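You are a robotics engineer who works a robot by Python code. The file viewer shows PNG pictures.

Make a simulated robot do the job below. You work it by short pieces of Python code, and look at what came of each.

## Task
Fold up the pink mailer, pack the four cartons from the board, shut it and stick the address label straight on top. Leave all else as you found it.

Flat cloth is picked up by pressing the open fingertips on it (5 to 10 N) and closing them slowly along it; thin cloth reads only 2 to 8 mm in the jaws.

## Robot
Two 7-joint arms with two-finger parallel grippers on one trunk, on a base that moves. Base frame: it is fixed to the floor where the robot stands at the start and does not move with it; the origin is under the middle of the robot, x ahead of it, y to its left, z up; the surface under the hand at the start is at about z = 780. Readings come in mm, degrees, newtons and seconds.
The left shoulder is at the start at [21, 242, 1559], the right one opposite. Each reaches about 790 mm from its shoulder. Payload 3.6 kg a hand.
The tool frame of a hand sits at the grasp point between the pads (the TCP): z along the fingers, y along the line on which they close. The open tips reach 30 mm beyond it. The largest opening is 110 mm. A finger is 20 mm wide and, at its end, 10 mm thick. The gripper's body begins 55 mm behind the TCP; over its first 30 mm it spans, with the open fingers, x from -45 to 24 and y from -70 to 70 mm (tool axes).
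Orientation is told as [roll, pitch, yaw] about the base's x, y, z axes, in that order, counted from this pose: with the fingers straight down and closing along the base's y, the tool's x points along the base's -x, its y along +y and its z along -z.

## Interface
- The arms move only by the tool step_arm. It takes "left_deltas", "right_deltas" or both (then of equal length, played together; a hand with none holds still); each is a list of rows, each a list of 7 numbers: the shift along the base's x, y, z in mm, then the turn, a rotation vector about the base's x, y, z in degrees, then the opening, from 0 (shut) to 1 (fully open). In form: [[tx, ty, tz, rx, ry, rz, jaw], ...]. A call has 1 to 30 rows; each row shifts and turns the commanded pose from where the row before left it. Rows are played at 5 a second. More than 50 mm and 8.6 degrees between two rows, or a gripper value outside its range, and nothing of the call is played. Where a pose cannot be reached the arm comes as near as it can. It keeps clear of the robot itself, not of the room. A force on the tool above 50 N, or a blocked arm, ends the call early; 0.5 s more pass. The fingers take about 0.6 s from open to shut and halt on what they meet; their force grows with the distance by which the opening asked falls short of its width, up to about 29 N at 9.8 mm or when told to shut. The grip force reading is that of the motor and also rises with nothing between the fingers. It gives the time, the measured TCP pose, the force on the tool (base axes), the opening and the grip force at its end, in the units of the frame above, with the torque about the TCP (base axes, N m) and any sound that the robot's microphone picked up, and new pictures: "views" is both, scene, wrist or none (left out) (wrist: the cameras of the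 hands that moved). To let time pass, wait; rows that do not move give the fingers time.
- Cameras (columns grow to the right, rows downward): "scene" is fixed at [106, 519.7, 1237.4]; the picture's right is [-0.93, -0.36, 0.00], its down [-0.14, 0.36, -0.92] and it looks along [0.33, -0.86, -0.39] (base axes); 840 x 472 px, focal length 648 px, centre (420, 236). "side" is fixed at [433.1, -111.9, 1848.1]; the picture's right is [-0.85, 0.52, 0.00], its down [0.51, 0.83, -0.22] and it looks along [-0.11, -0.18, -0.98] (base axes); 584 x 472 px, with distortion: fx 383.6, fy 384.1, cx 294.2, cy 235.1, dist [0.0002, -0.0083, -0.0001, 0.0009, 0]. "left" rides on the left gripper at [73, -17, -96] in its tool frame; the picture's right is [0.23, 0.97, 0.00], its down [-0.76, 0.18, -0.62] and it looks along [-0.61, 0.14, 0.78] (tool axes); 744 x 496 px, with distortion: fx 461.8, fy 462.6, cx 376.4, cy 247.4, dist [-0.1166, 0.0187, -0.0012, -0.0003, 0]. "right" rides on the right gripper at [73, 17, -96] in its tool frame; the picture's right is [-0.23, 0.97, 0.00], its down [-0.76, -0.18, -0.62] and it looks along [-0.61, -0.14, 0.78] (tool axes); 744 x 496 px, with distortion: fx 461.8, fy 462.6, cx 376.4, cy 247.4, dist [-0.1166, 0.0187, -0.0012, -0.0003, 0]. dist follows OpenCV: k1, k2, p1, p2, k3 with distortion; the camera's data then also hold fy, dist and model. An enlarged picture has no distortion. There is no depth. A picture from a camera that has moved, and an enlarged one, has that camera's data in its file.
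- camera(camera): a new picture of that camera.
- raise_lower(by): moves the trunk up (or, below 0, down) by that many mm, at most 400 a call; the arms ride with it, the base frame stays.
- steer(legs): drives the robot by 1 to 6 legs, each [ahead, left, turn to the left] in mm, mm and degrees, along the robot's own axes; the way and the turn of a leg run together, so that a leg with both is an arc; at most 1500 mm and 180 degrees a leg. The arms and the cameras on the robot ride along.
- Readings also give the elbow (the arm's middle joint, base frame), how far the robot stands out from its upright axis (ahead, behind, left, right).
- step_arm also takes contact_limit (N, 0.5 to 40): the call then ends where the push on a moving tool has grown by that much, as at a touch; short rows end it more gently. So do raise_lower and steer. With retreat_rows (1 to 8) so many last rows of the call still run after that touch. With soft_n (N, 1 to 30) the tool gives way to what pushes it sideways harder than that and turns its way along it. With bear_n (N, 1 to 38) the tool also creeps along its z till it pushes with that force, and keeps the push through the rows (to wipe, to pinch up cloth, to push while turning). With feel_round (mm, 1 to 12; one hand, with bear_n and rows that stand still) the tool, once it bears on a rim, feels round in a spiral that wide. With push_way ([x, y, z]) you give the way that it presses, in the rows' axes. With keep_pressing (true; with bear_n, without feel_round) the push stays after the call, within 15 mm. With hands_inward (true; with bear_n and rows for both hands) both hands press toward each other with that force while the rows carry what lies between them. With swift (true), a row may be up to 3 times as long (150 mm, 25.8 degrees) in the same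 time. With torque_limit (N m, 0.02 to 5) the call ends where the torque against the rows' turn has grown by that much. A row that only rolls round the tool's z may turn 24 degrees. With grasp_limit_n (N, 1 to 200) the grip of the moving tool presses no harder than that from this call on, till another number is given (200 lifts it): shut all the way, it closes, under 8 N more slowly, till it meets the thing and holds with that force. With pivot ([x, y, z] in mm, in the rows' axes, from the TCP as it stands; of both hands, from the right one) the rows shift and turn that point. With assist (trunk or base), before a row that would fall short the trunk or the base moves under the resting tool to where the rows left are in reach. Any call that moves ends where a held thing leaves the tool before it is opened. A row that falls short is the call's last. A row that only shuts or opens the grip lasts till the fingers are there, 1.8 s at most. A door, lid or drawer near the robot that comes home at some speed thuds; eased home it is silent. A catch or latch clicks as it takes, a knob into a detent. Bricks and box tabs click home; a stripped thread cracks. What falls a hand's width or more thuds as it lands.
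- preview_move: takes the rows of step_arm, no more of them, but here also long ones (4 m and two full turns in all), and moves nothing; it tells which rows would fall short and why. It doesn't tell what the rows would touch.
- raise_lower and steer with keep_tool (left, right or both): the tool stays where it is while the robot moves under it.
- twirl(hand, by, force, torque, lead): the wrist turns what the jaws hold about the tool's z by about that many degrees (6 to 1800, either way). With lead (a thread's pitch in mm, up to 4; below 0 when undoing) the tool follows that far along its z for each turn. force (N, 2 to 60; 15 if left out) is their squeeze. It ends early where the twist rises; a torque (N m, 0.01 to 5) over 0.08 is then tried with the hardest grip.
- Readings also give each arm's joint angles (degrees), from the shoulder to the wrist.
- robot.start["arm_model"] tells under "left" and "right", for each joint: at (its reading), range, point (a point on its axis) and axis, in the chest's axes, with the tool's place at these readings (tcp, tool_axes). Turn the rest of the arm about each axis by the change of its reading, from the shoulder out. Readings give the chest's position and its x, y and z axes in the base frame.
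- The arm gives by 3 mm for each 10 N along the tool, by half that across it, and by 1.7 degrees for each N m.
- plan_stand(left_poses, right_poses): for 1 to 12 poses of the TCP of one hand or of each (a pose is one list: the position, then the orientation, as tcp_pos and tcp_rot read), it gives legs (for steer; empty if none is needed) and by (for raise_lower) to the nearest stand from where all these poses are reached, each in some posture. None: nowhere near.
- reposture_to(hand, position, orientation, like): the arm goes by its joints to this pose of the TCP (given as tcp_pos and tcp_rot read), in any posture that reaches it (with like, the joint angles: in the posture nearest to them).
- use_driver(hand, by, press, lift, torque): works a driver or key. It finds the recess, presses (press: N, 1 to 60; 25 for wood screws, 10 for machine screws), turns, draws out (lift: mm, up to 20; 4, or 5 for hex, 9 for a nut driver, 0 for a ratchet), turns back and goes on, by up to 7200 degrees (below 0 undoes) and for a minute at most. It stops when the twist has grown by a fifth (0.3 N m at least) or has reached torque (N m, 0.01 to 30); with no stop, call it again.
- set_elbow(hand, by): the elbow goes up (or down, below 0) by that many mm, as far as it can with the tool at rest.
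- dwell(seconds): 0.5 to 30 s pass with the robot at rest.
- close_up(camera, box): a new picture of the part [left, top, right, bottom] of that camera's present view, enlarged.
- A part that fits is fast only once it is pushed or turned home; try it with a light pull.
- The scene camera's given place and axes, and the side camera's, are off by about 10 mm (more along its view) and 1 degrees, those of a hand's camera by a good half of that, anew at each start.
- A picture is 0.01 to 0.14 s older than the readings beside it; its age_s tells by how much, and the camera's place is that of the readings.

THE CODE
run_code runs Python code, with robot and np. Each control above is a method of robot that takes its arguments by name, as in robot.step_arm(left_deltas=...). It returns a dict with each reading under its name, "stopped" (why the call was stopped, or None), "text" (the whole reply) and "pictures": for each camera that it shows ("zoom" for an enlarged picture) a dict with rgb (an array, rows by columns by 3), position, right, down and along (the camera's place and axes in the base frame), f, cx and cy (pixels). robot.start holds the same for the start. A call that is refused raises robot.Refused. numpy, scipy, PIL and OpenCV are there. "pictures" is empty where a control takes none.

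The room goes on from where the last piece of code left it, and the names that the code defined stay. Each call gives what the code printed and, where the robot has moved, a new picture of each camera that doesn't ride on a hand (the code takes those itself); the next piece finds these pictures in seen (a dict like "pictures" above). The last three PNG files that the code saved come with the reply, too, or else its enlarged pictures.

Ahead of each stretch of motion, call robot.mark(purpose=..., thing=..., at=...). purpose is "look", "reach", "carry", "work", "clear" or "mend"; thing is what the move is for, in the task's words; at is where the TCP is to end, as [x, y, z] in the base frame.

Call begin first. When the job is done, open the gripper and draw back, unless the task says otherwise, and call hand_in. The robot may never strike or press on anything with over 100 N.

Request:
begin()

```text
The code runs in /workdir/runs/start0.
time_s: 0.0
left_tcp_pos: [348.6, 4.9, 1094.4]
left_tcp_rot: [0.0, 0.0, 0.1]
left_ft_force: [0.7, 0.3, -0.3]
left_wrist_torque: [0.04, 0.0, -0.01]
left_width: 109.9
left_grasp_force: 0.2
left_joint angles: [16.8, -5.0, -41.0, 83.1, 49.8, -122.7, 84.4]
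left_elbow: [130.4, 196.5, 1267.2]
right_tcp_pos: [316.5, -353.1, 1094.6]
right_tcp_rot: [0.0, 0.0, 0.2]
right_ft_force: [0.0, -0.9, -0.4]
right_wrist_torque: [0.02, 0.0, 0.01]
right_width: 110.1
right_grasp_force: 0.1
right_joint angles: [25.9, 62.0, -62.1, 103.3, 77.7, -79.4, 63.7]
right_elbow: [108.8, -504.2, 1413.2]
trunk travel left (down, up): [-672.0, 91.0]
robot x, y, heading: [1.8, -0.5, 0.0]
stands out: [400.0, 282.0, 302.0, 579.0]
chest position: [0.6, 0.9, 1558.6]
chest axes: [[1.0, 0.0, -0.0023], [0.0, 1.0, 0.0002], [0.0023, -0.0002, 1.0]]
at 0 s; pictures: scene, side
```

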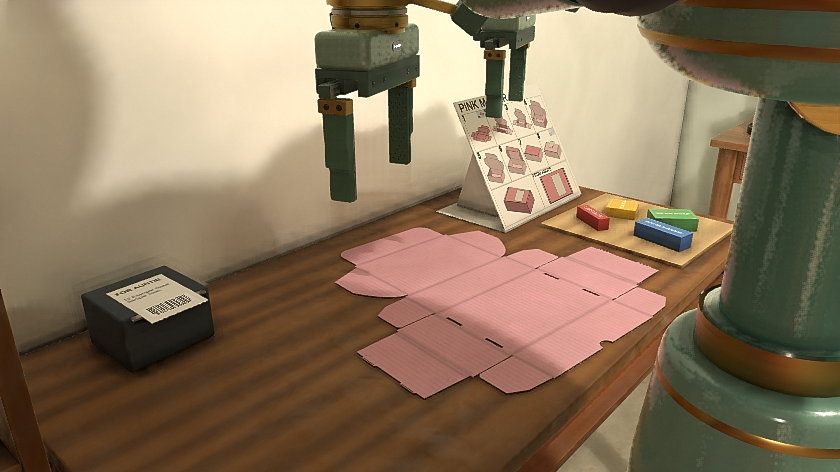

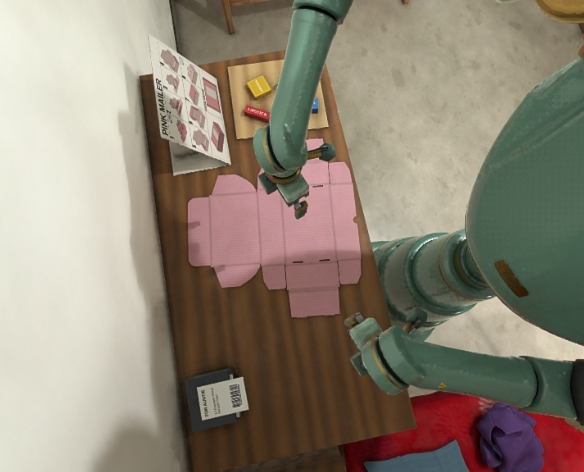

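```python
from PIL import Image
print(robot.start.keys())
print(robot.start['arm_model'])
def save(p,n):
    Image.fromarray(p['rgb']).save(n)
r=robot.close_up(camera='scene',box=[440,80,600,240]); save(r['pictures']['zoom'],'a.png')
r=robot.close_up(camera='side',box=[135,30,255,180]); save(r['pictures']['zoom'],'b.png')
r=robot.close_up(camera='side',box=[175,130,375,330]); save(r['pictures']['zoom'],'c.png')
print({k:v for k,v in r['pictures']['zoom'].items() if k!='rgb'}, r['pictures']['zoom']['rgb'].shape)
```

```text
dict_keys(['stopped', 'text', 'time_s', 'left_tcp_pos', 'left_tcp_rot', 'left_ft_force', 'left_wrist_torque', 'left_width', 'left_grasp_force', 'left_joint angles', 'left_elbow', 'right_tcp_pos', 'right_tcp_rot', 'right_ft_force', 'right_wrist_torque', 'right_width', 'right_grasp_force', 'right_joint angles', 'right_elbow', 'trunk travel left (down, up)', 'robot x, y, heading', 'stands out', 'chest position', 'chest axes', 'pictures', 'arm_model'])
{'left': {'at': [16.77, -4.96, -41.04, 83.14, 49.78, -122.7, 84.37], 'range': [[-66.0, 170.0], [-23.0, 147.0], [-147.0, 147.0], [2.0, 144.0], [-164.0, 164.0], [-164.0, 164.0], [-172.0, 172.0]], 'point': [[19.6, 174.0, 0.2], [19.6, 242.0, 0.2], [46.5, 233.9, -89.1], [129.9, 195.9, -289.4], [203.5, 134.9, -303.6], [347.5, 5.7, -272.9], [347.6, 5.7, -327.9]], 'axis': [[0.0, -1.0, 0.0002], [0.9574, 0.0001, 0.2888], [-0.2877, 0.0867, 0.9538], [-0.6474, -0.7515, -0.127], [-0.7351, 0.6597, -0.1565], [-0.8628, -0.085, 0.4984], [-0.0021, 0.0, 1.0]], 'slides': [False, False, False, False, False, False, False], 'tcp': [347.9, 5.7, -462.9], 'tool_axes': [[-1.0, 0.0, -0.0021], [0.0, 1.0, 0.0], [0.0021, 0.0, -1.0]]}, 'right': {'at': [25.86, 62.0, -62.1, 103.29, 77.66, -79.36, 63.69], 'range': [[-66.0, 170.0], [-23.0, 147.0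], [-147.0, 147.0], [2.0, 144.0], [-164.0, 164.0], [-164.0, 164.0], [-172.0, 172.0]], 'point': [[19.6, -173.4, 0.3], [19.6, -241.4, 0.3], [38.7, -324.1, -39.2], [105.7, -504.8, -146.0], [180.6, -471.2, -197.0], [316.5, -352.4, -272.9], [316.6, -352.4, -327.9]], 'axis': [[0.0, -1.0, 0.0002], [-0.8997, -0.0001, -0.4364], [0.2049, -0.883, -0.4223], [0.6149, -0.2195, 0.7574], [0.694, 0.6067, -0.3876], [0.7776, -0.3835, -0.4982], [0.0021, -0.0008, -1.0]], 'slides': [False, False, False, False, False, False, False], 'tcp': [316.9, -352.5, -462.9], 'tool_axes': [[-1.0, -0.0009, -0.0021], [-0.0009, 1.0, -0.0008], [0.0021, -0.0008, -1.0]]}}
{'position': array([ 433.1, -111.9, 1848.1]), 'right': array([-0.8548,  0.5189,  0.    ]), 'down': array([ 0.5068,  0.8348, -0.2154]), 'along': array([-0.1118, -0.1841, -0.9765]), 'f': 911.6, 'cx': 337.8, 'cy': 249.5, 'age_s': 0.089} (475, 584, 3)
at 0 s; pictures: a.png, b.png, c.png
```

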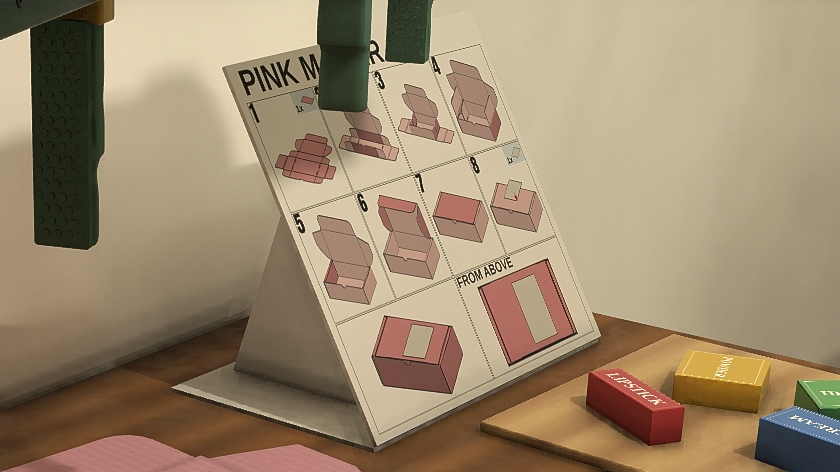

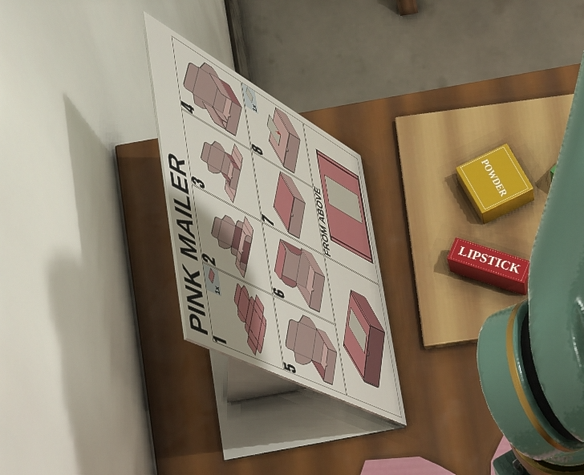

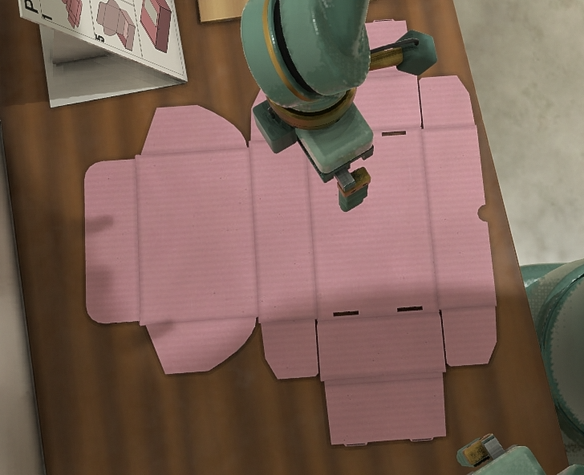

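```python
r=robot.close_up(camera='scene',box=[465,95,555,150]); save(r['pictures']['zoom'],'a.png')
r=robot.close_up(camera='scene',box=[470,125,570,185]); save(r['pictures']['zoom'],'b.png')
r=robot.close_up(camera='scene',box=[490,160,580,220]); save(r['pictures']['zoom'],'c.png')
```

```text
at 0 s; pictures: a.png, b.png, c.png
```

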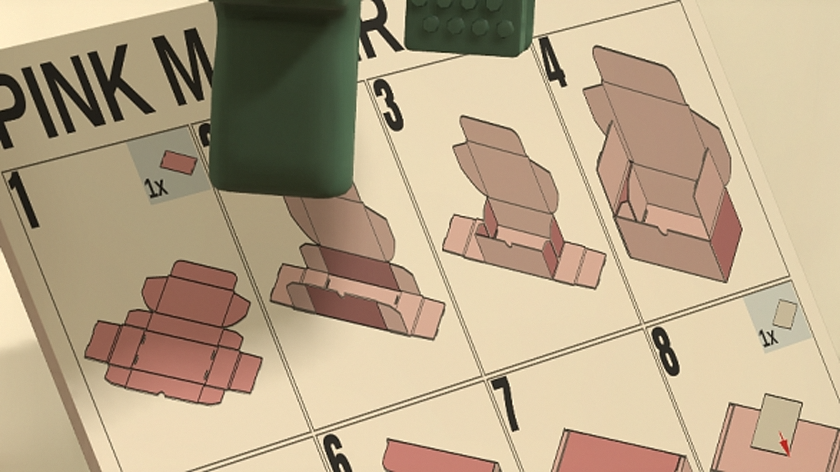

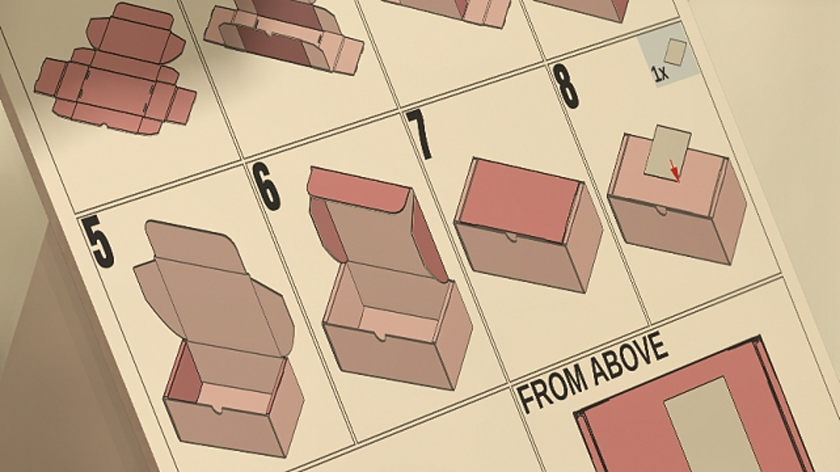

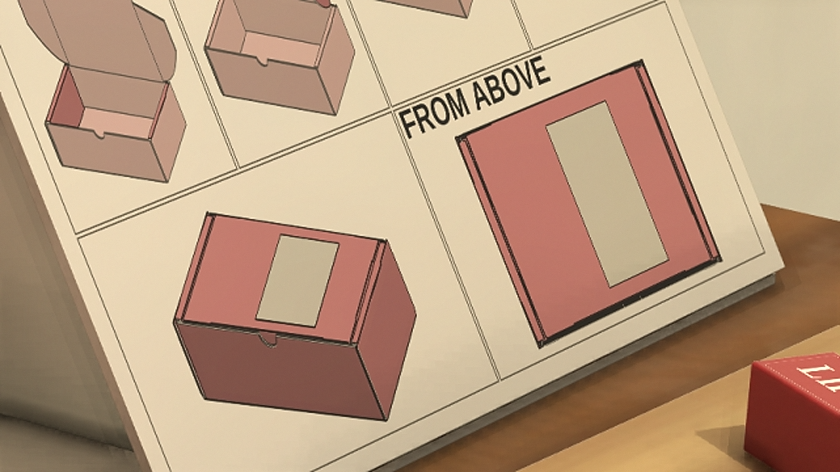

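```python
L0=robot.camera(camera='left')['pictures']['left']; R0=robot.camera(camera='right')['pictures']['right']
save(L0,'a.png'); save(R0,'b.png')
for p in (L0,R0,robot.start['pictures']['scene'],robot.start['pictures']['side']): print({k:v for k,v in p.items() if k!='rgb'})
r=robot.close_up(camera='scene',box=[320,200,680,410]); save(r['pictures']['zoom'],'c.png')
```

```text
{'position': array([ 275.1,  -11.2, 1189.8]), 'right': array([-0.228 ,  0.9736,  0.001 ]), 'down': array([0.7613, 0.1776, 0.6236]), 'along': array([ 0.6071,  0.1429, -0.7818]), 'f': 461.8, 'cx': 376.4, 'cy': 247.4, 'fy': 462.6, 'dist': array([-0.1166,  0.0187, -0.0012, -0.0003,  0.    ]), 'model': 'radial', 'age_s': 0.042}
{'position': array([ 244.8, -335.6, 1190.1]), 'right': array([2.263e-01, 9.740e-01, 1.000e-04]), 'down': array([ 0.7625, -0.1773,  0.6222]), 'along': array([ 0.606 , -0.1408, -0.7829]), 'f': 461.8, 'cx': 376.4, 'cy': 247.4, 'fy': 462.6, 'dist': array([-0.1166,  0.0187, -0.0012, -0.0003,  0.    ]), 'model': 'radial', 'age_s': 0.045}
{'position': array([ 106. ,  519.7, 1237.4]), 'right': array([-0.9341, -0.357 ,  0.    ]), 'down': array([-0.1381,  0.3613, -0.9222]), 'along': array([ 0.3292, -0.8614, -0.3867]), 'f': 648.4, 'cx': 420.0, 'cy': 236.0, 'age_s': 0.051}
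{'position': array([ 433.1, -111.9, 1848.1]), 'right': array([-0.8548,  0.5189,  0.    ]), 'down': array([ 0.5068,  0.8348, -0.2154]), 'along': array([-0.1118, -0.1841, -0.9765]), 'f': 383.6, 'cx': 294.2, 'cy': 235.1, 'fy': 384.1, 'dist': array([ 0.0002, -0.0083, -0.0001,  0.0009,  0.    ]), 'model': 'radial', 'age_s': 0.089}
at 0 s; pictures: a.png, b.png, c.png
```

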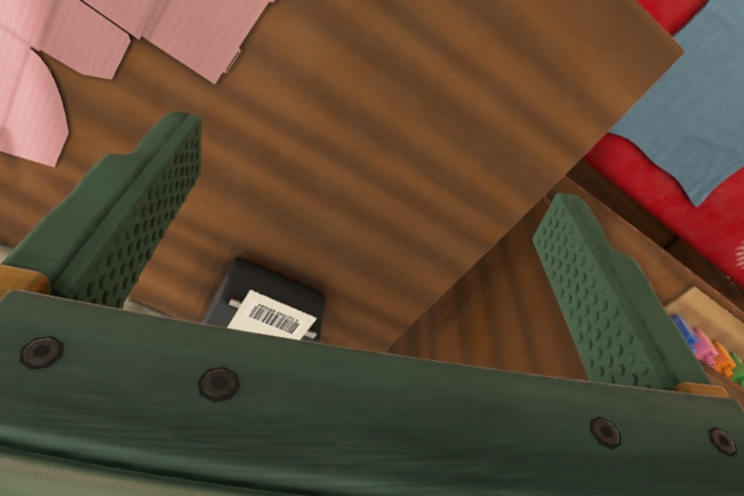

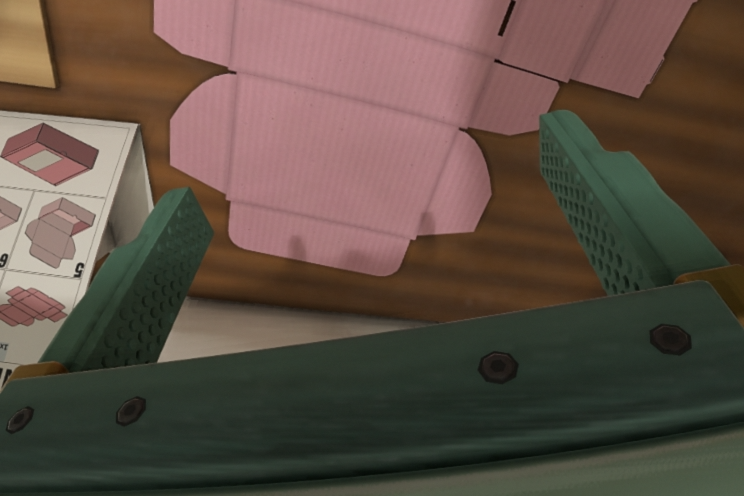

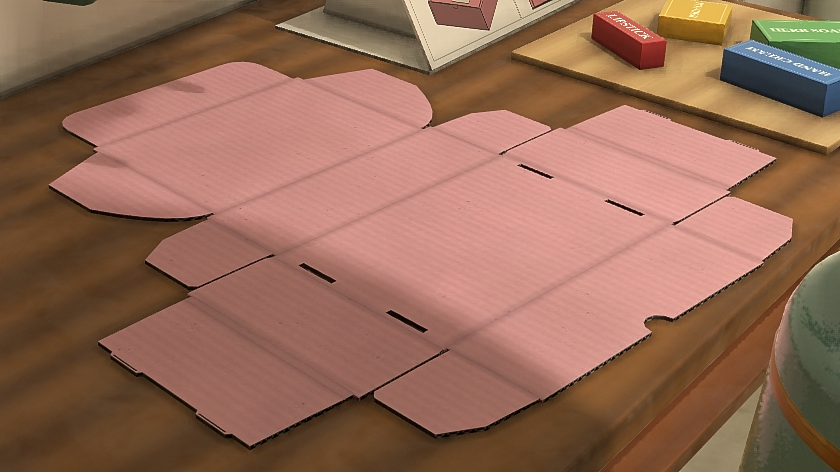

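```python
import cv2
from scipy.spatial.transform import Rotation as Rot
np.set_printoptions(precision=1,suppress=True,linewidth=150)
def Kof(p): return np.array([[p['f'],0,p['cx']],[0,p.get('fy',p['f']),p['cy']],[0,0,1.]])
def Rof(p): return np.array([p['right'],p['down'],p['along']],float)
def ray(p,uv):
    d=p.get('dist',np.zeros(5))
    n=cv2.undistortPoints(np.array([[uv]],float),Kof(p),np.array(d,float))[0,0]
    v=Rof(p).T@np.array([n[0],n[1],1.]); return np.array(p['position'],float),v/np.linalg.norm(v)
def onz(p,uv,z):
    o,v=ray(p,uv); return o+v*(z-o[2])/v[2]
def proj(p,X):
    X=np.atleast_2d(np.array(X,float)); c=(X-p['position'])@Rof(p).T
    uv,_=cv2.projectPoints(c.reshape(-1,1,3),np.zeros(3),np.zeros(3),Kof(p),np.array(p.get('dist',np.zeros(5)),float)); return uv.reshape(-1,2)
def tri(obs):
    A=np.zeros((3,3));b=np.zeros(3);rs=[ray(p,uv) for p,uv in obs]
    for o,v in rs:
        M=np.eye(3)-np.outer(v,v);A+=M;b+=M@o
    X=np.linalg.solve(A,b); return X,[round(float(np.linalg.norm(np.cross(X-o,v))),1) for o,v in rs]
S0=robot.start['pictures']['scene']; T0=robot.start['pictures']['side']
def ortho(p,z,x0,x1,y0,y1,s=2,grid=20,fr=None):
    # picture: up = +x, left = +y
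    H=int((x1-x0)*s);W=int((y1-y0)*s)
    xx,yy=np.meshgrid(x1-(np.arange(H)+.5)/s,y1-(np.arange(W)+.5)/s,indexing='ij')
    P=np.stack([xx.ravel(),yy.ravel(),np.full(xx.size,float(z))],1)
    if fr is not None: P=fr(P)
    c=(P-p['position'])@Rof(p).T
    a=c[:,0]/c[:,2];b=c[:,1]/c[:,2];r2=a*a+b*b
    d=p.get('dist',np.zeros(5));k=1+d[0]*r2+d[1]*r2*r2
    u=(a*k+2*d[2]*a*b+d[3]*(r2+2*a*a))*p['f']+p['cx'];v=(b*k+d[2]*(r2+2*b*b)+2*d[3]*a*b)*p.get('fy',p['f'])+p['cy']
    u[(c[:,2]<=0)|(r2>2.5)]=-10
    im=cv2.remap(p['rgb'],u.reshape(H,W).astype('f'),v.reshape(H,W).astype('f'),cv2.INTER_CUBIC)
    im=np.ascontiguousarray(im)
    if grid:
        ov=im.copy()
        for x in np.arange(np.ceil(x0/grid)*grid,x1,grid):
            r=int((x1-x)*s);cv2.line(ov,(0,r),(W,r),(0,255,255),1)
        for y in np.arange(np.ceil(y0/grid)*grid,y1,grid):
            c_=int((y1-y)*s);cv2.line(ov,(c_,0),(c_,H),(0,255,255),1)
        im=cv2.addWeighted(im,.75,ov,.25,0)
        for x in np.arange(np.ceil(x0/grid)*grid,x1,grid): cv2.putText(im,str(int(x)),(0,int((x1-x)*s)),0,.35,(255,255,255),1)
        for i,y in enumerate(np.arange(np.ceil(y0/grid)*grid,y1,grid)): cv2.putText(im,str(int(y)),(int((y1-y)*s),10+10*(i%2)),0,.35,(255,255,255),1)
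    return im
def sv(im,n): Image.fromarray(im).save(n)
sv(ortho(T0,780,150,850,-850,450,0.8,50),'a.png')
sv(ortho(S0,780,150,850,-850,450,0.8,50),'b.png')
sv(ortho(R0,780,150,850,-850,450,0.8,50),'c.png')
```

```text
at 0 s; pictures: a.png, b.png, c.png
```

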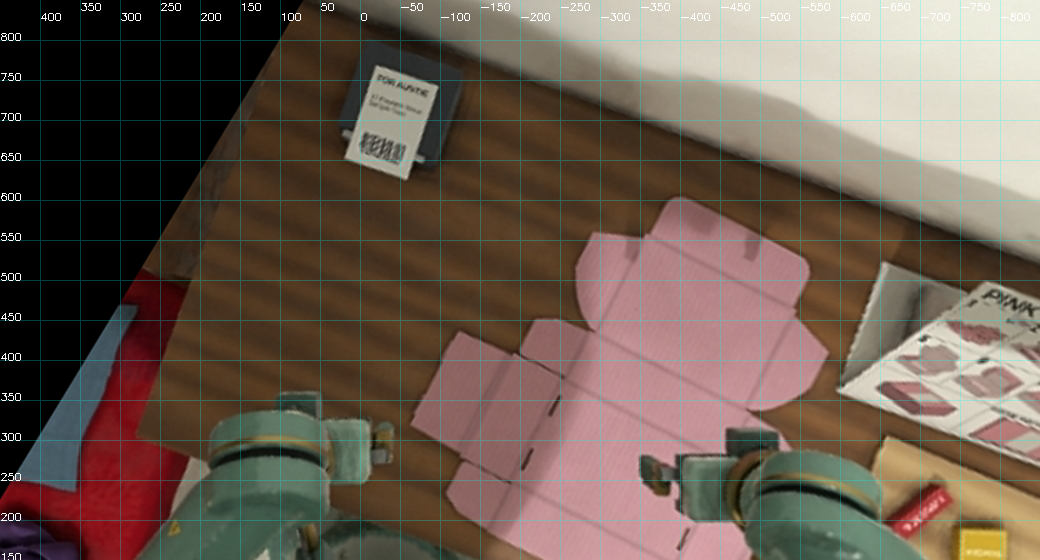

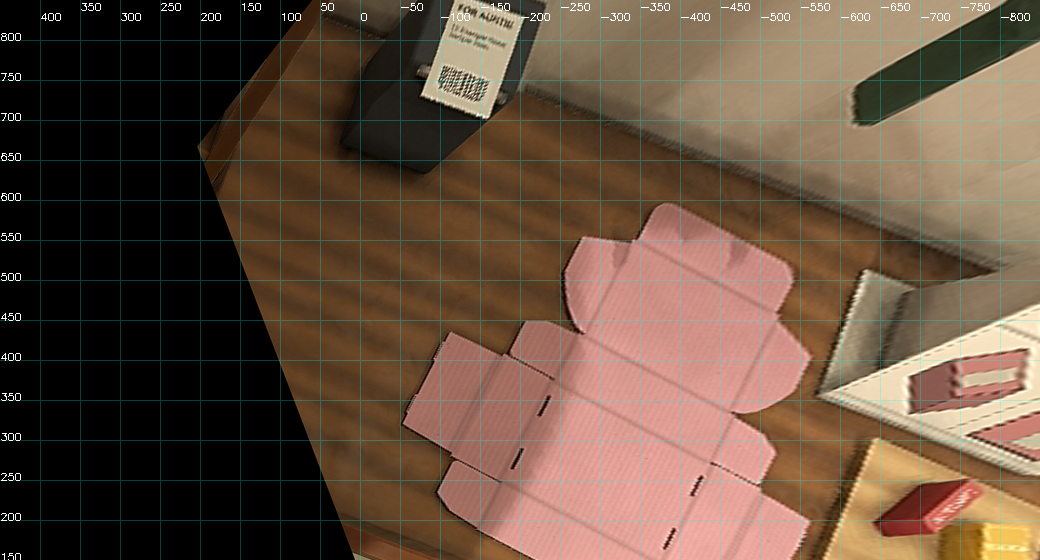

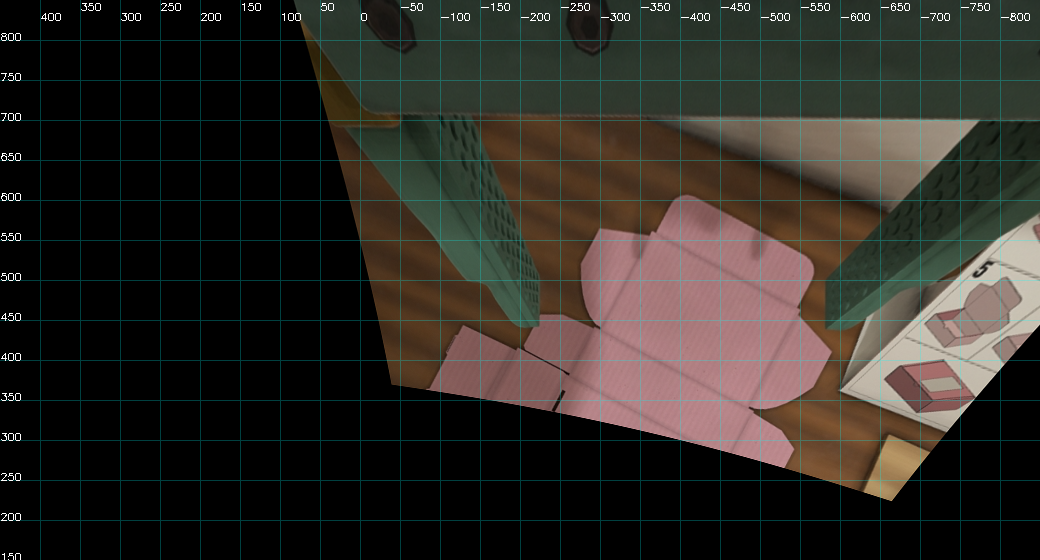

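```python
def zoom(cam,box): return robot.close_up(camera=cam,box=[int(b) for b in box])['pictures']['zoom']
Zs=zoom('scene',[320,205,680,407]); Zt=zoom('side',[165,130,385,330])
th=np.radians(-27); C=np.array([255.,-300.,0])
def mkfr(C,th):
    Rz=np.array([[np.cos(th),-np.sin(th),0],[np.sin(th),np.cos(th),0],[0,0,1]])
    return lambda P: np.array(P,float)@Rz.T+C
fr=mkfr(C,th)
sv(ortho(Zs,782,-180,380,-290,290,1.8,20,fr),'a.png')
sv(ortho(Zt,782,-180,380,-290,290,1.8,20,fr),'b.png')
sv(ortho(R0,782,-180,380,-290,290,1.8,20,fr),'c.png')
```

```text
at 0 s; pictures: a.png, b.png, c.png
```

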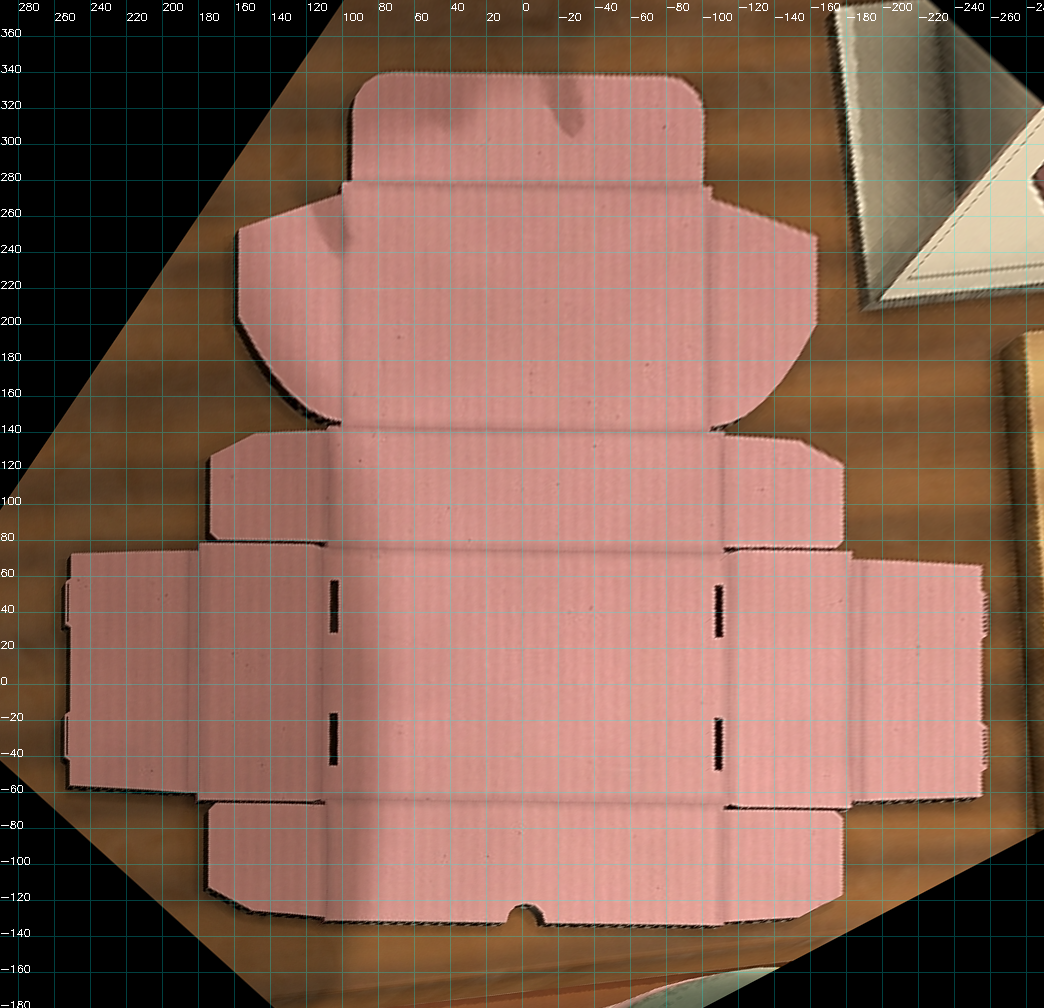

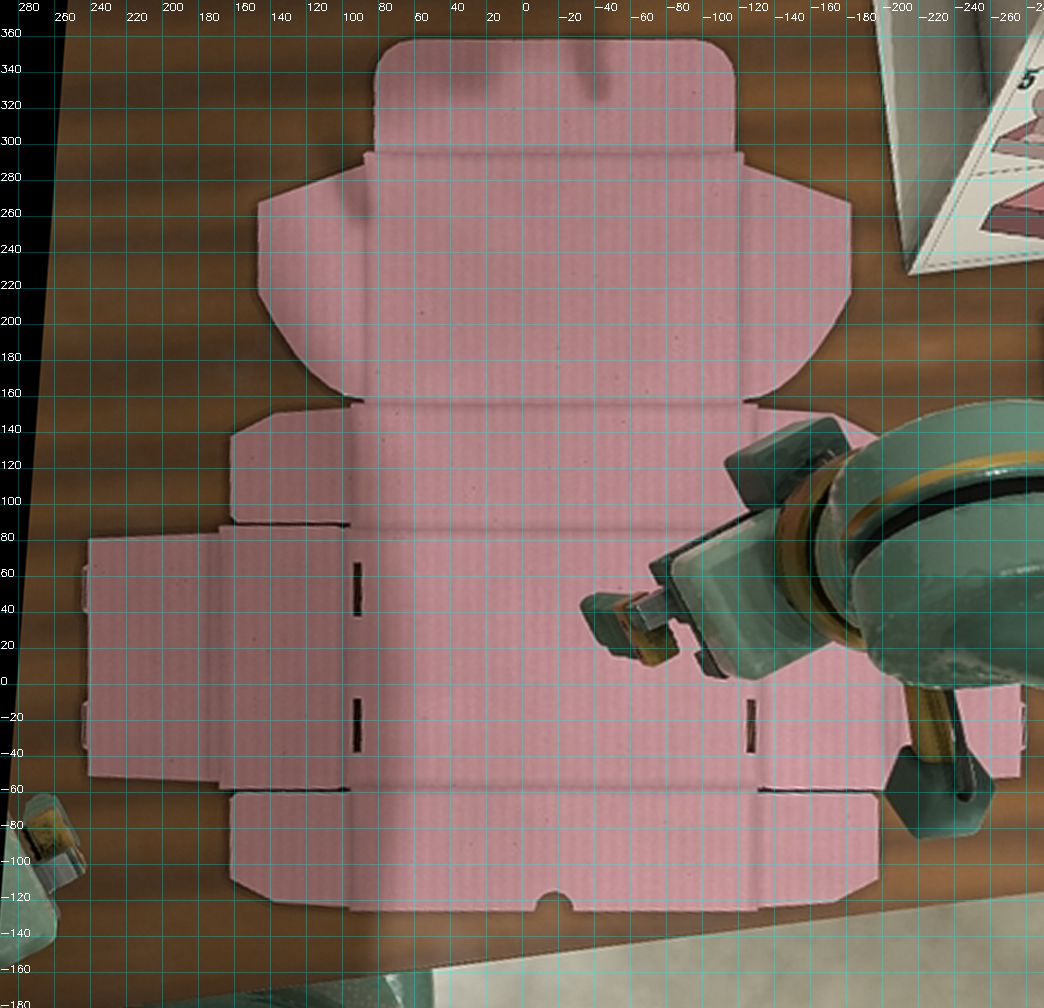

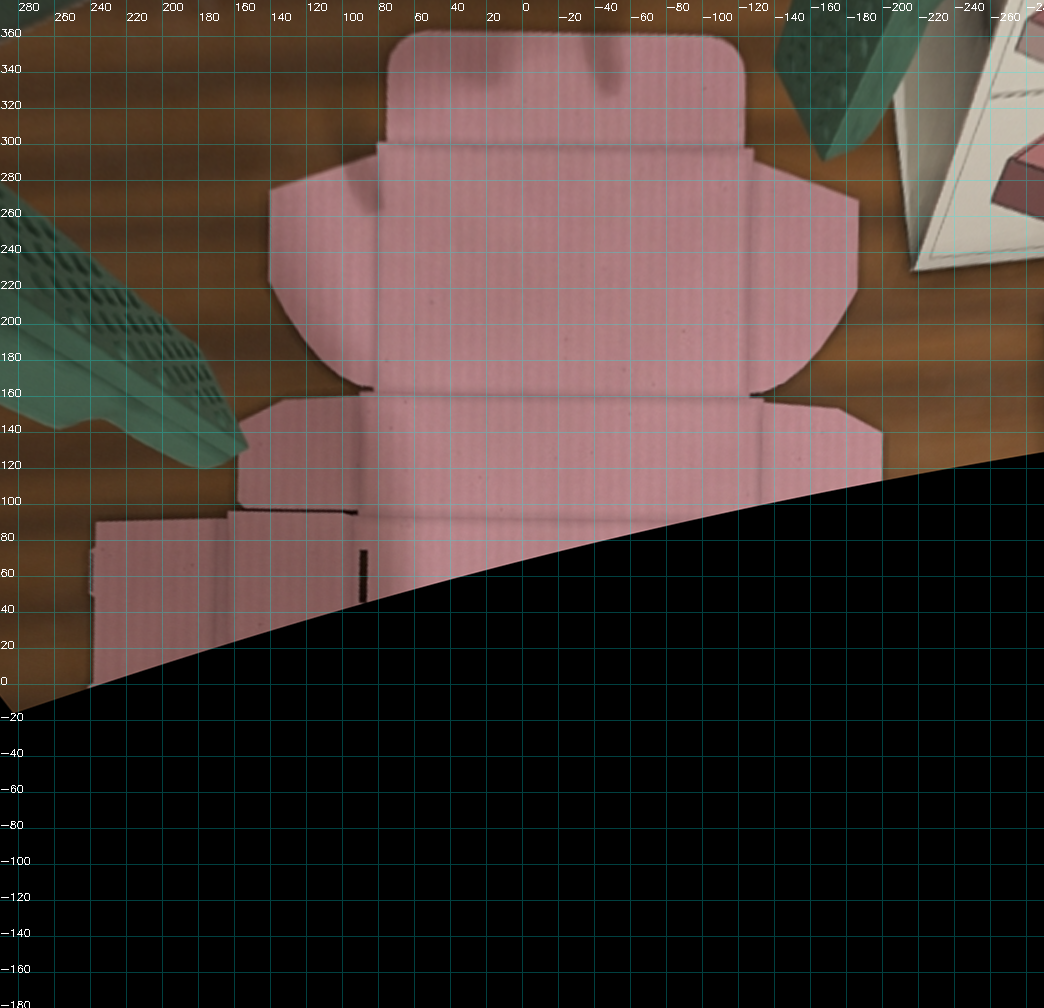

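```python
Zf=zoom('scene',[290,0,560,210]); save(Zf,'a.png')
Zl=zoom('scene',[70,250,230,380]); save(Zl,'b.png')
Ze=zoom('scene',[350,325,490,404]); save(Ze,'c.png')
```

```text
at 0 s; pictures: a.png, b.png, c.png
```

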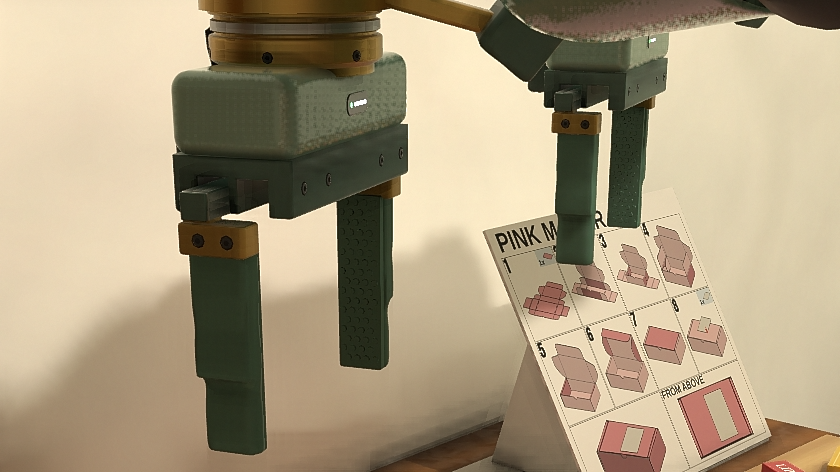

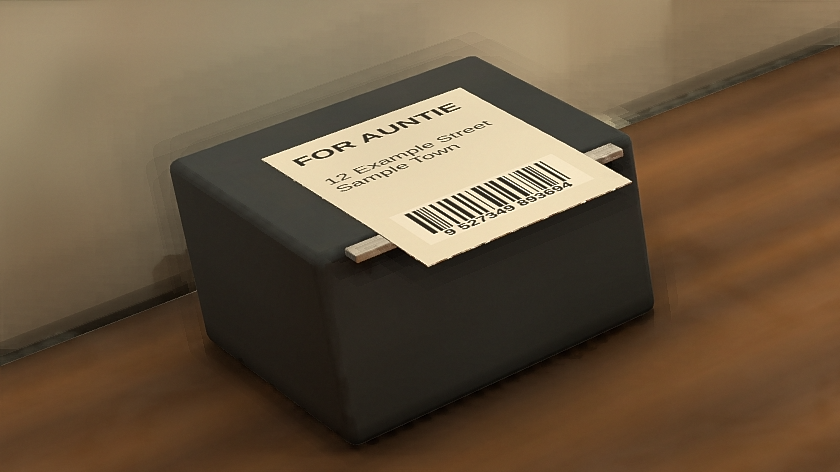

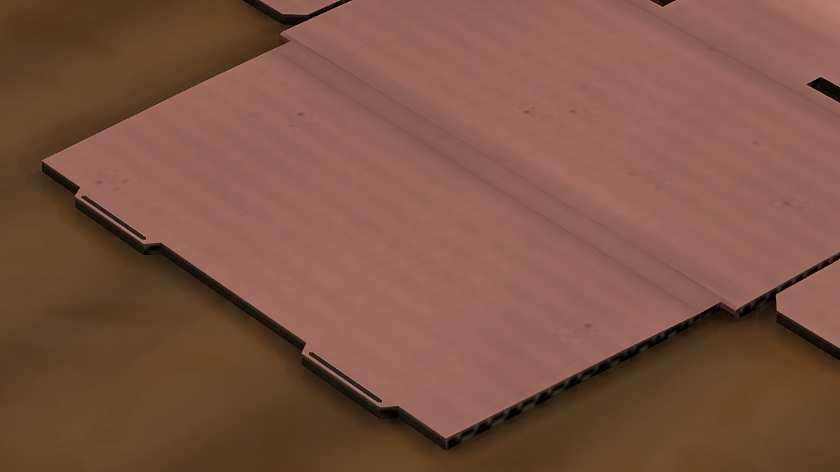

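```python
Zc=zoom('scene',[535,180,740,280]); save(Zc,'a.png')
Zl2=zoom('side',[175,355,265,440]); save(Zl2,'b.png')
Ze2=zoom('scene',[325,222,465,301]); save(Ze2,'c.png')
C=np.array([262.,-322.,0]); fr=mkfr(C,th)
def pose(u,v,z,rot): return [*map(float,fr([u,v,z]).round(1)),*rot]
print(robot.plan_stand(left_poses=[pose(0,50,812,[0,0,-27]),pose(-140,50,812,[0,0,-27]),pose(0,260,812,[0,0,-27]),pose(0,110,950,[0,0,-27])],right_poses=[pose(0,-50,812,[0,0,-27]),pose(-140,-50,812,[0,0,-27]),pose(0,-260,812,[0,0,-27]),pose(0,-110,950,[0,0,-27]),pose(350,-50,812,[0,0,-27])])['text'])
print(robot.plan_stand(left_poses=[pose(0,50,812,[0,0,-27]),pose(-140,50,812,[0,0,-27]),pose(0,260,812,[0,0,-27]),pose(0,110,950,[0,0,-27])],right_poses=[pose(0,-50,812,[0,0,-27]),pose(-140,-50,812,[0,0,-27]),pose(0,-260,812,[0,0,-27]),pose(0,-110,950,[0,0,-27])])['text'])
print(robot.start['text'])
```

```text
legs: None
by: None
legs: [[0.0, -75.0, 0.0], [0.0, 0.0, -30.0]]
by: -300.0
time_s: 0.0
left_tcp_pos: [348.6, 4.9, 1094.4]
left_tcp_rot: [0.0, 0.0, 0.1]
left_ft_force: [0.7, 0.3, -0.3]
left_wrist_torque: [0.04, 0.0, -0.01]
left_width: 109.9
left_grasp_force: 0.2
left_joint angles: [16.8, -5.0, -41.0, 83.1, 49.8, -122.7, 84.4]
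left_elbow: [130.4, 196.5, 1267.2]
right_tcp_pos: [316.5, -353.1, 1094.6]
right_tcp_rot: [0.0, 0.0, 0.2]
right_ft_force: [0.0, -0.9, -0.4]
right_wrist_torque: [0.02, 0.0, 0.01]
right_width: 110.1
right_grasp_force: 0.1
right_joint angles: [25.9, 62.0, -62.1, 103.3, 77.7, -79.4, 63.7]
right_elbow: [108.8, -504.2, 1413.2]
trunk travel left (down, up): [-672.0, 91.0]
robot x, y, heading: [1.8, -0.5, 0.0]
stands out: [400.0, 282.0, 302.0, 579.0]
chest position: [0.6, 0.9, 1558.6]
chest axes: [[1.0, 0.0, -0.0023], [0.0, 1.0, 0.0002], [0.0023, -0.0002, 1.0]]
at 0 s; pictures: scene, side, a.png, b.png, c.png
```

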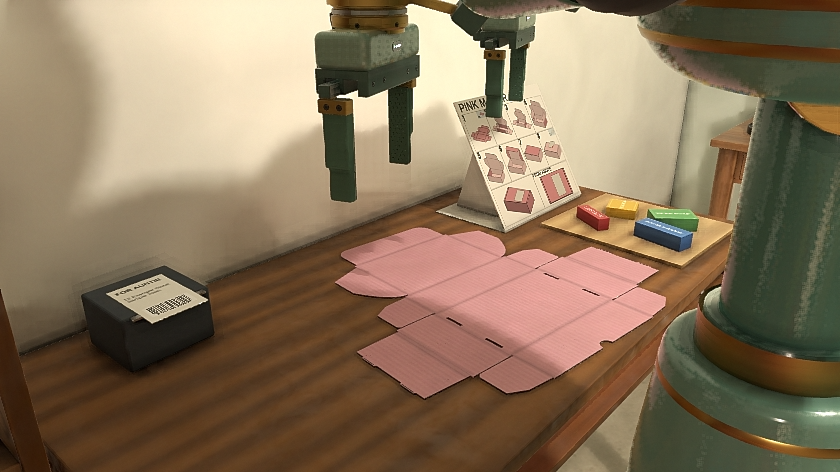

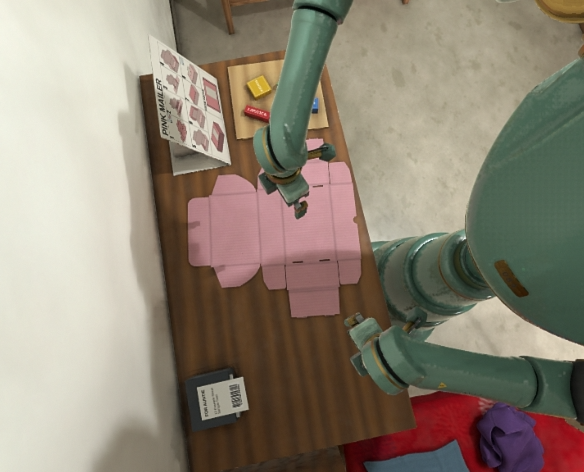

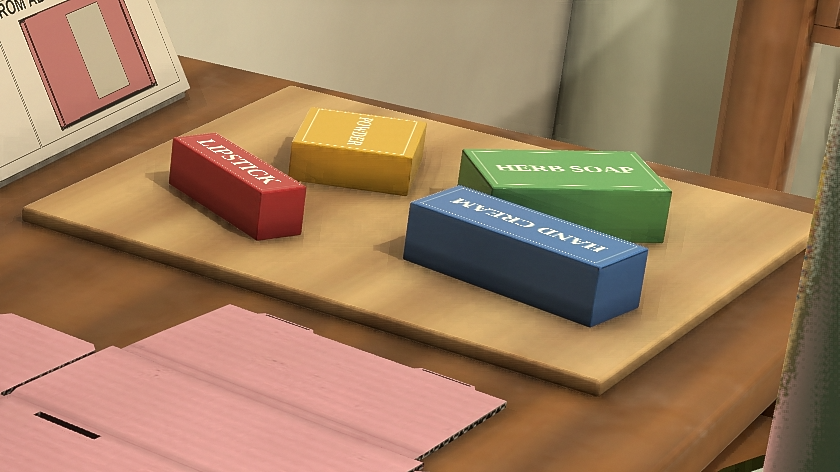

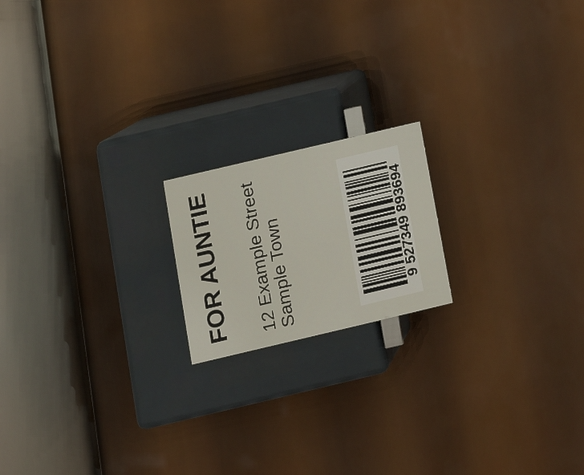

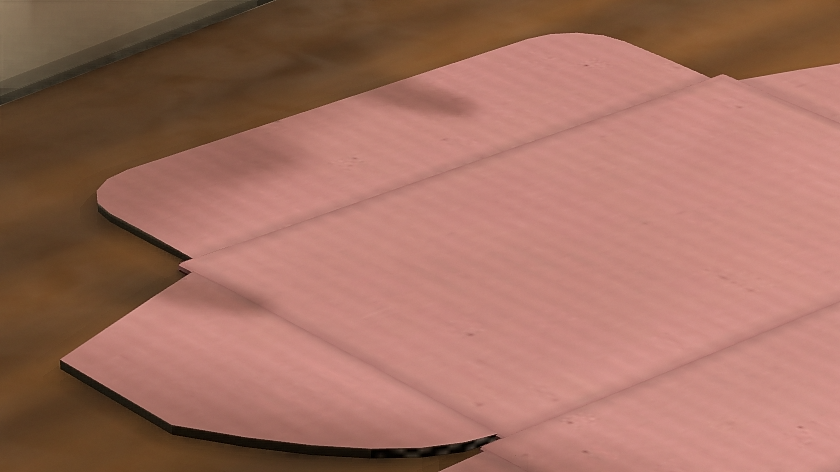

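```python
from scipy.optimize import least_squares
AM=robot.start['arm_model']
def fk(h,q,full=False):
    m=AM[h];R=np.eye(3);t=np.zeros(3);pts=[]
    for i in range(7):
        a=np.array(m['axis'][i]);a/=np.linalg.norm(a);p=np.array(m['point'][i])
        pts.append(R@p+t)
        Ri=Rot.from_rotvec(a*np.radians(q[i]-m['at'][i])).as_matrix()
        t=R@(p-Ri@p)+t;R=R@Ri
    P=R@np.array(m['tcp'])+t;Rt=R@np.array(m['tool_axes']).T
    return (P,Rt,np.array(pts)) if full else (P,Rt)
R00=np.diag([-1.,1,-1])
def rpy2R(r): return Rot.from_euler('xyz',r,degrees=True).as_matrix()@R00
def R2rpy(R): return Rot.from_matrix(R@R00.T).as_euler('xyz',degrees=True)
for h in('left','right'):
    P,Rt,pts=fk(h,AM[h]['at'],True);print(pts, np.linalg.norm(pts[3]-pts[1]),np.linalg.norm(pts[5]-pts[3]),np.linalg.norm(P-pts[5]))
    print(fk(h,[0,0,0,0,0,0,0],True))
r=robot.preview_move(right_deltas=[[-100,100,-100,0,0,0,1],[-50,100,0,0,0,0,1],[0,100,0,0,0,0,1]]);print(r)
sv(ortho(T0,780,-400,900,-1100,500,0.65,100),'a.png')
```

```text
[[  19.6  174.     0.2]
 [  19.6  242.     0.2]
 [  46.5  233.9  -89.1]
 [ 129.9  195.9 -289.4]
 [ 203.5  134.9 -303.6]
 [ 347.5    5.7 -272.9]
 [ 347.6    5.7 -327.9]] 313.3041014733129 289.4789284213965 190.00042105216505
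(array([  19.8,  241.8, -789.8]), array([[-1., -0.,  0.],
       [-0.,  1., -0.],
       [-0., -0., -1.]]), array([[  19.6,  174. ,    0.2],
       [  19.6,  242. ,    0.2],
       [  19.6,  242. ,  -93.4],
       [  48.8,  241.9, -311.7],
       [  19.6,  241.9, -403.9],
       [  19.7,  241.9, -599.8],
       [  19.7,  241.9, -654.8]]))
[[  19.6 -173.4    0.3]
 [  19.6 -241.4    0.3]
 [  38.7 -324.1  -39.2]
 [ 105.7 -504.8 -146. ]
 [ 180.6 -471.2 -197. ]
 [ 316.5 -352.4 -272.9]
 [ 316.6 -352.4 -327.9]] 313.36314397197384 289.42358231491784 190.00044736789437
(array([  19.8, -241.6, -789.7]), array([[-1., -0.,  0.],
       [-0.,  1., -0.],
       [-0., -0., -1.]]), array([[  19.6, -173.4,    0.3],
       [  19.6, -241.4,    0.3],
       [  19.6, -241.5,  -93.3],
       [  48.8, -241.5, -311.7],
       [  19.7, -241.6, -403.8],
       [  19.7, -241.6, -599.7],
       [  19.8, -241.6, -654.7]]))
{'stopped': None, 'text': 'every row is in reach', 'every row is in reach': '', 'pictures': {}}
at 0 s; pictures: scene, side, a.png
```

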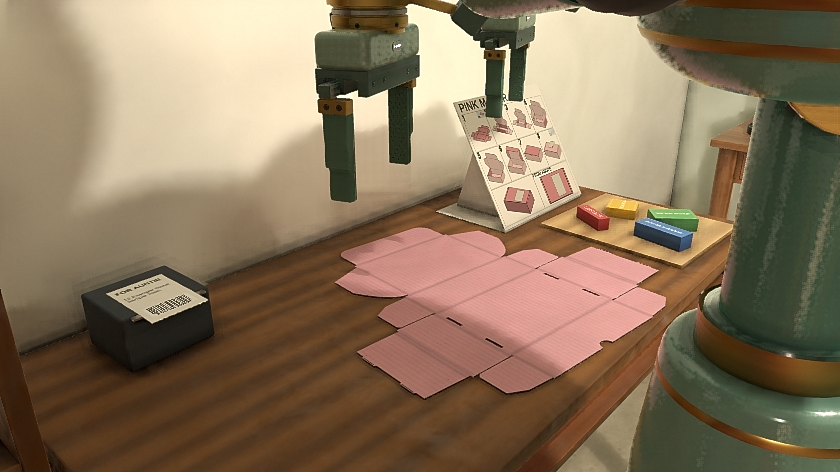

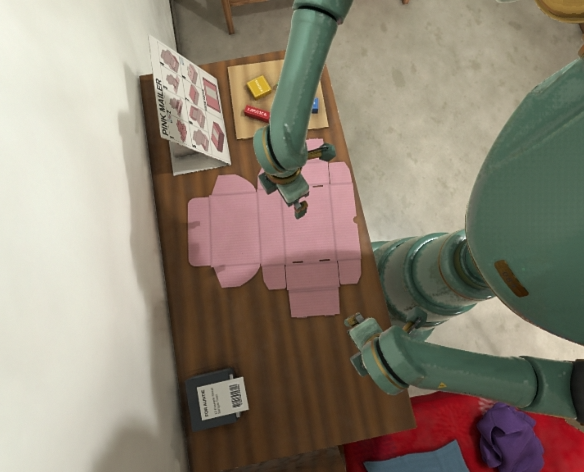

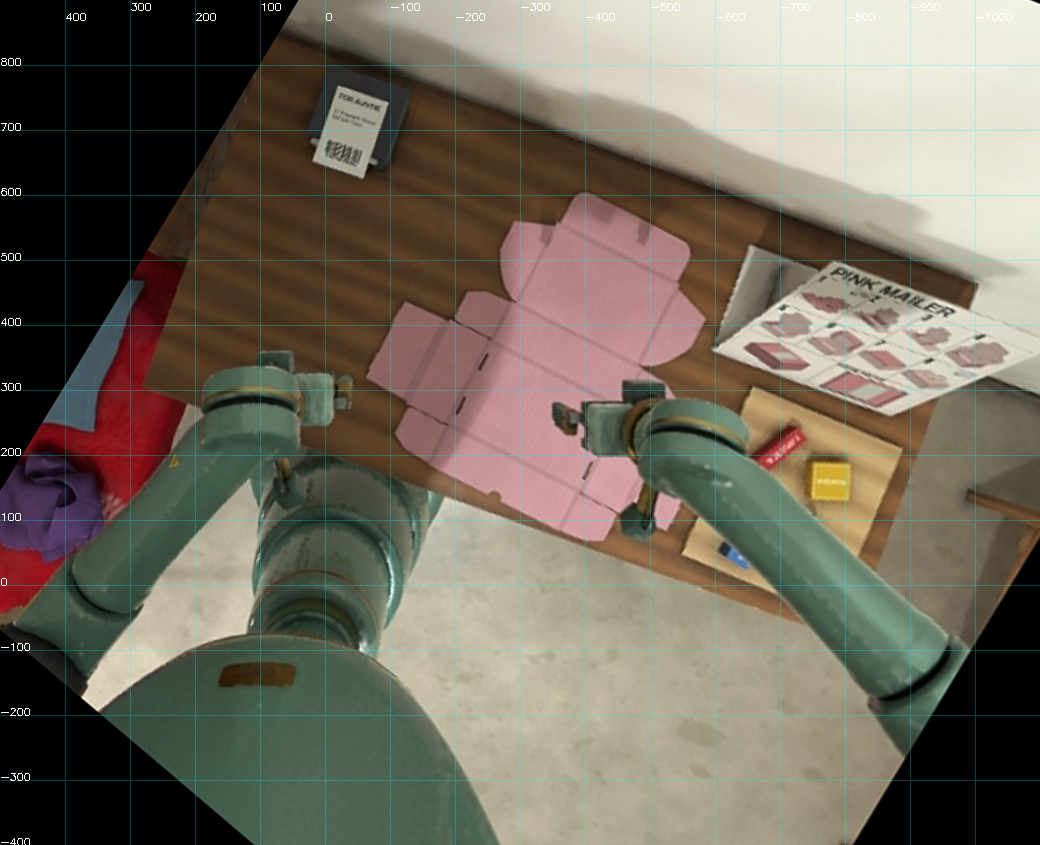

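```python
LOG=[]
def grab(*cams):
    return [robot.camera(camera=c)['pictures'][c] for c in cams]
ST=robot.start
def show(r):
    for k in ('stopped','time_s','left_tcp_pos','left_tcp_rot','left_ft_force','left_width','right_tcp_pos','right_tcp_rot','right_ft_force','right_width','robot x, y, heading','chest position'):
        if k in r: print(k,r[k])
robot.mark(purpose='reach',thing='pink mailer',at=[262,-322,1094])
r=robot.steer(legs=[[-12,-172,-27]]); ST=r; print(r['text'])
L1,R1=grab('left','right'); save(L1,'a.png'); save(R1,'b.png'); ST1=r
```

```text
time_s: 3.0
left_tcp_pos: [262.3, -313.9, 1094.7]
left_tcp_rot: [0.0, 0.0, -26.8]
left_ft_force: [-0.2, -0.1, -0.2]
left_wrist_torque: [0.02, -0.03, 0.04]
left_width: 109.9
left_grasp_force: 0.0
left_joint angles: [18.1, -3.6, -43.2, 83.1, 52.0, -122.2, 86.1]
left_elbow: [160.8, -42.8, 1269.7]
right_tcp_pos: [74.1, -620.2, 1093.7]
right_tcp_rot: [0.0, -0.1, -26.6]
right_ft_force: [0.1, 0.4, 0.1]
right_wrist_torque: [0.04, -0.02, -0.03]
right_width: 110.1
right_grasp_force: 0.2
right_joint angles: [25.9, 62.0, -62.1, 103.3, 77.7, -79.4, 63.7]
right_elbow: [-182.8, -657.8, 1412.2]
trunk travel left (down, up): [-672.0, 91.0]
robot x, y, heading: [-52.1, -159.4, -26.7]
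stands out: [401.0, 312.0, 302.0, 580.0]
chest position: [-50.1, -163.7, 1558.6]
chest axes: [[0.8929, -0.4502, -0.0023], [0.4502, 0.8929, 0.0013], [0.0015, -0.0022, 1.0]]
at 3 s; pictures: scene, side, a.png, b.png
```

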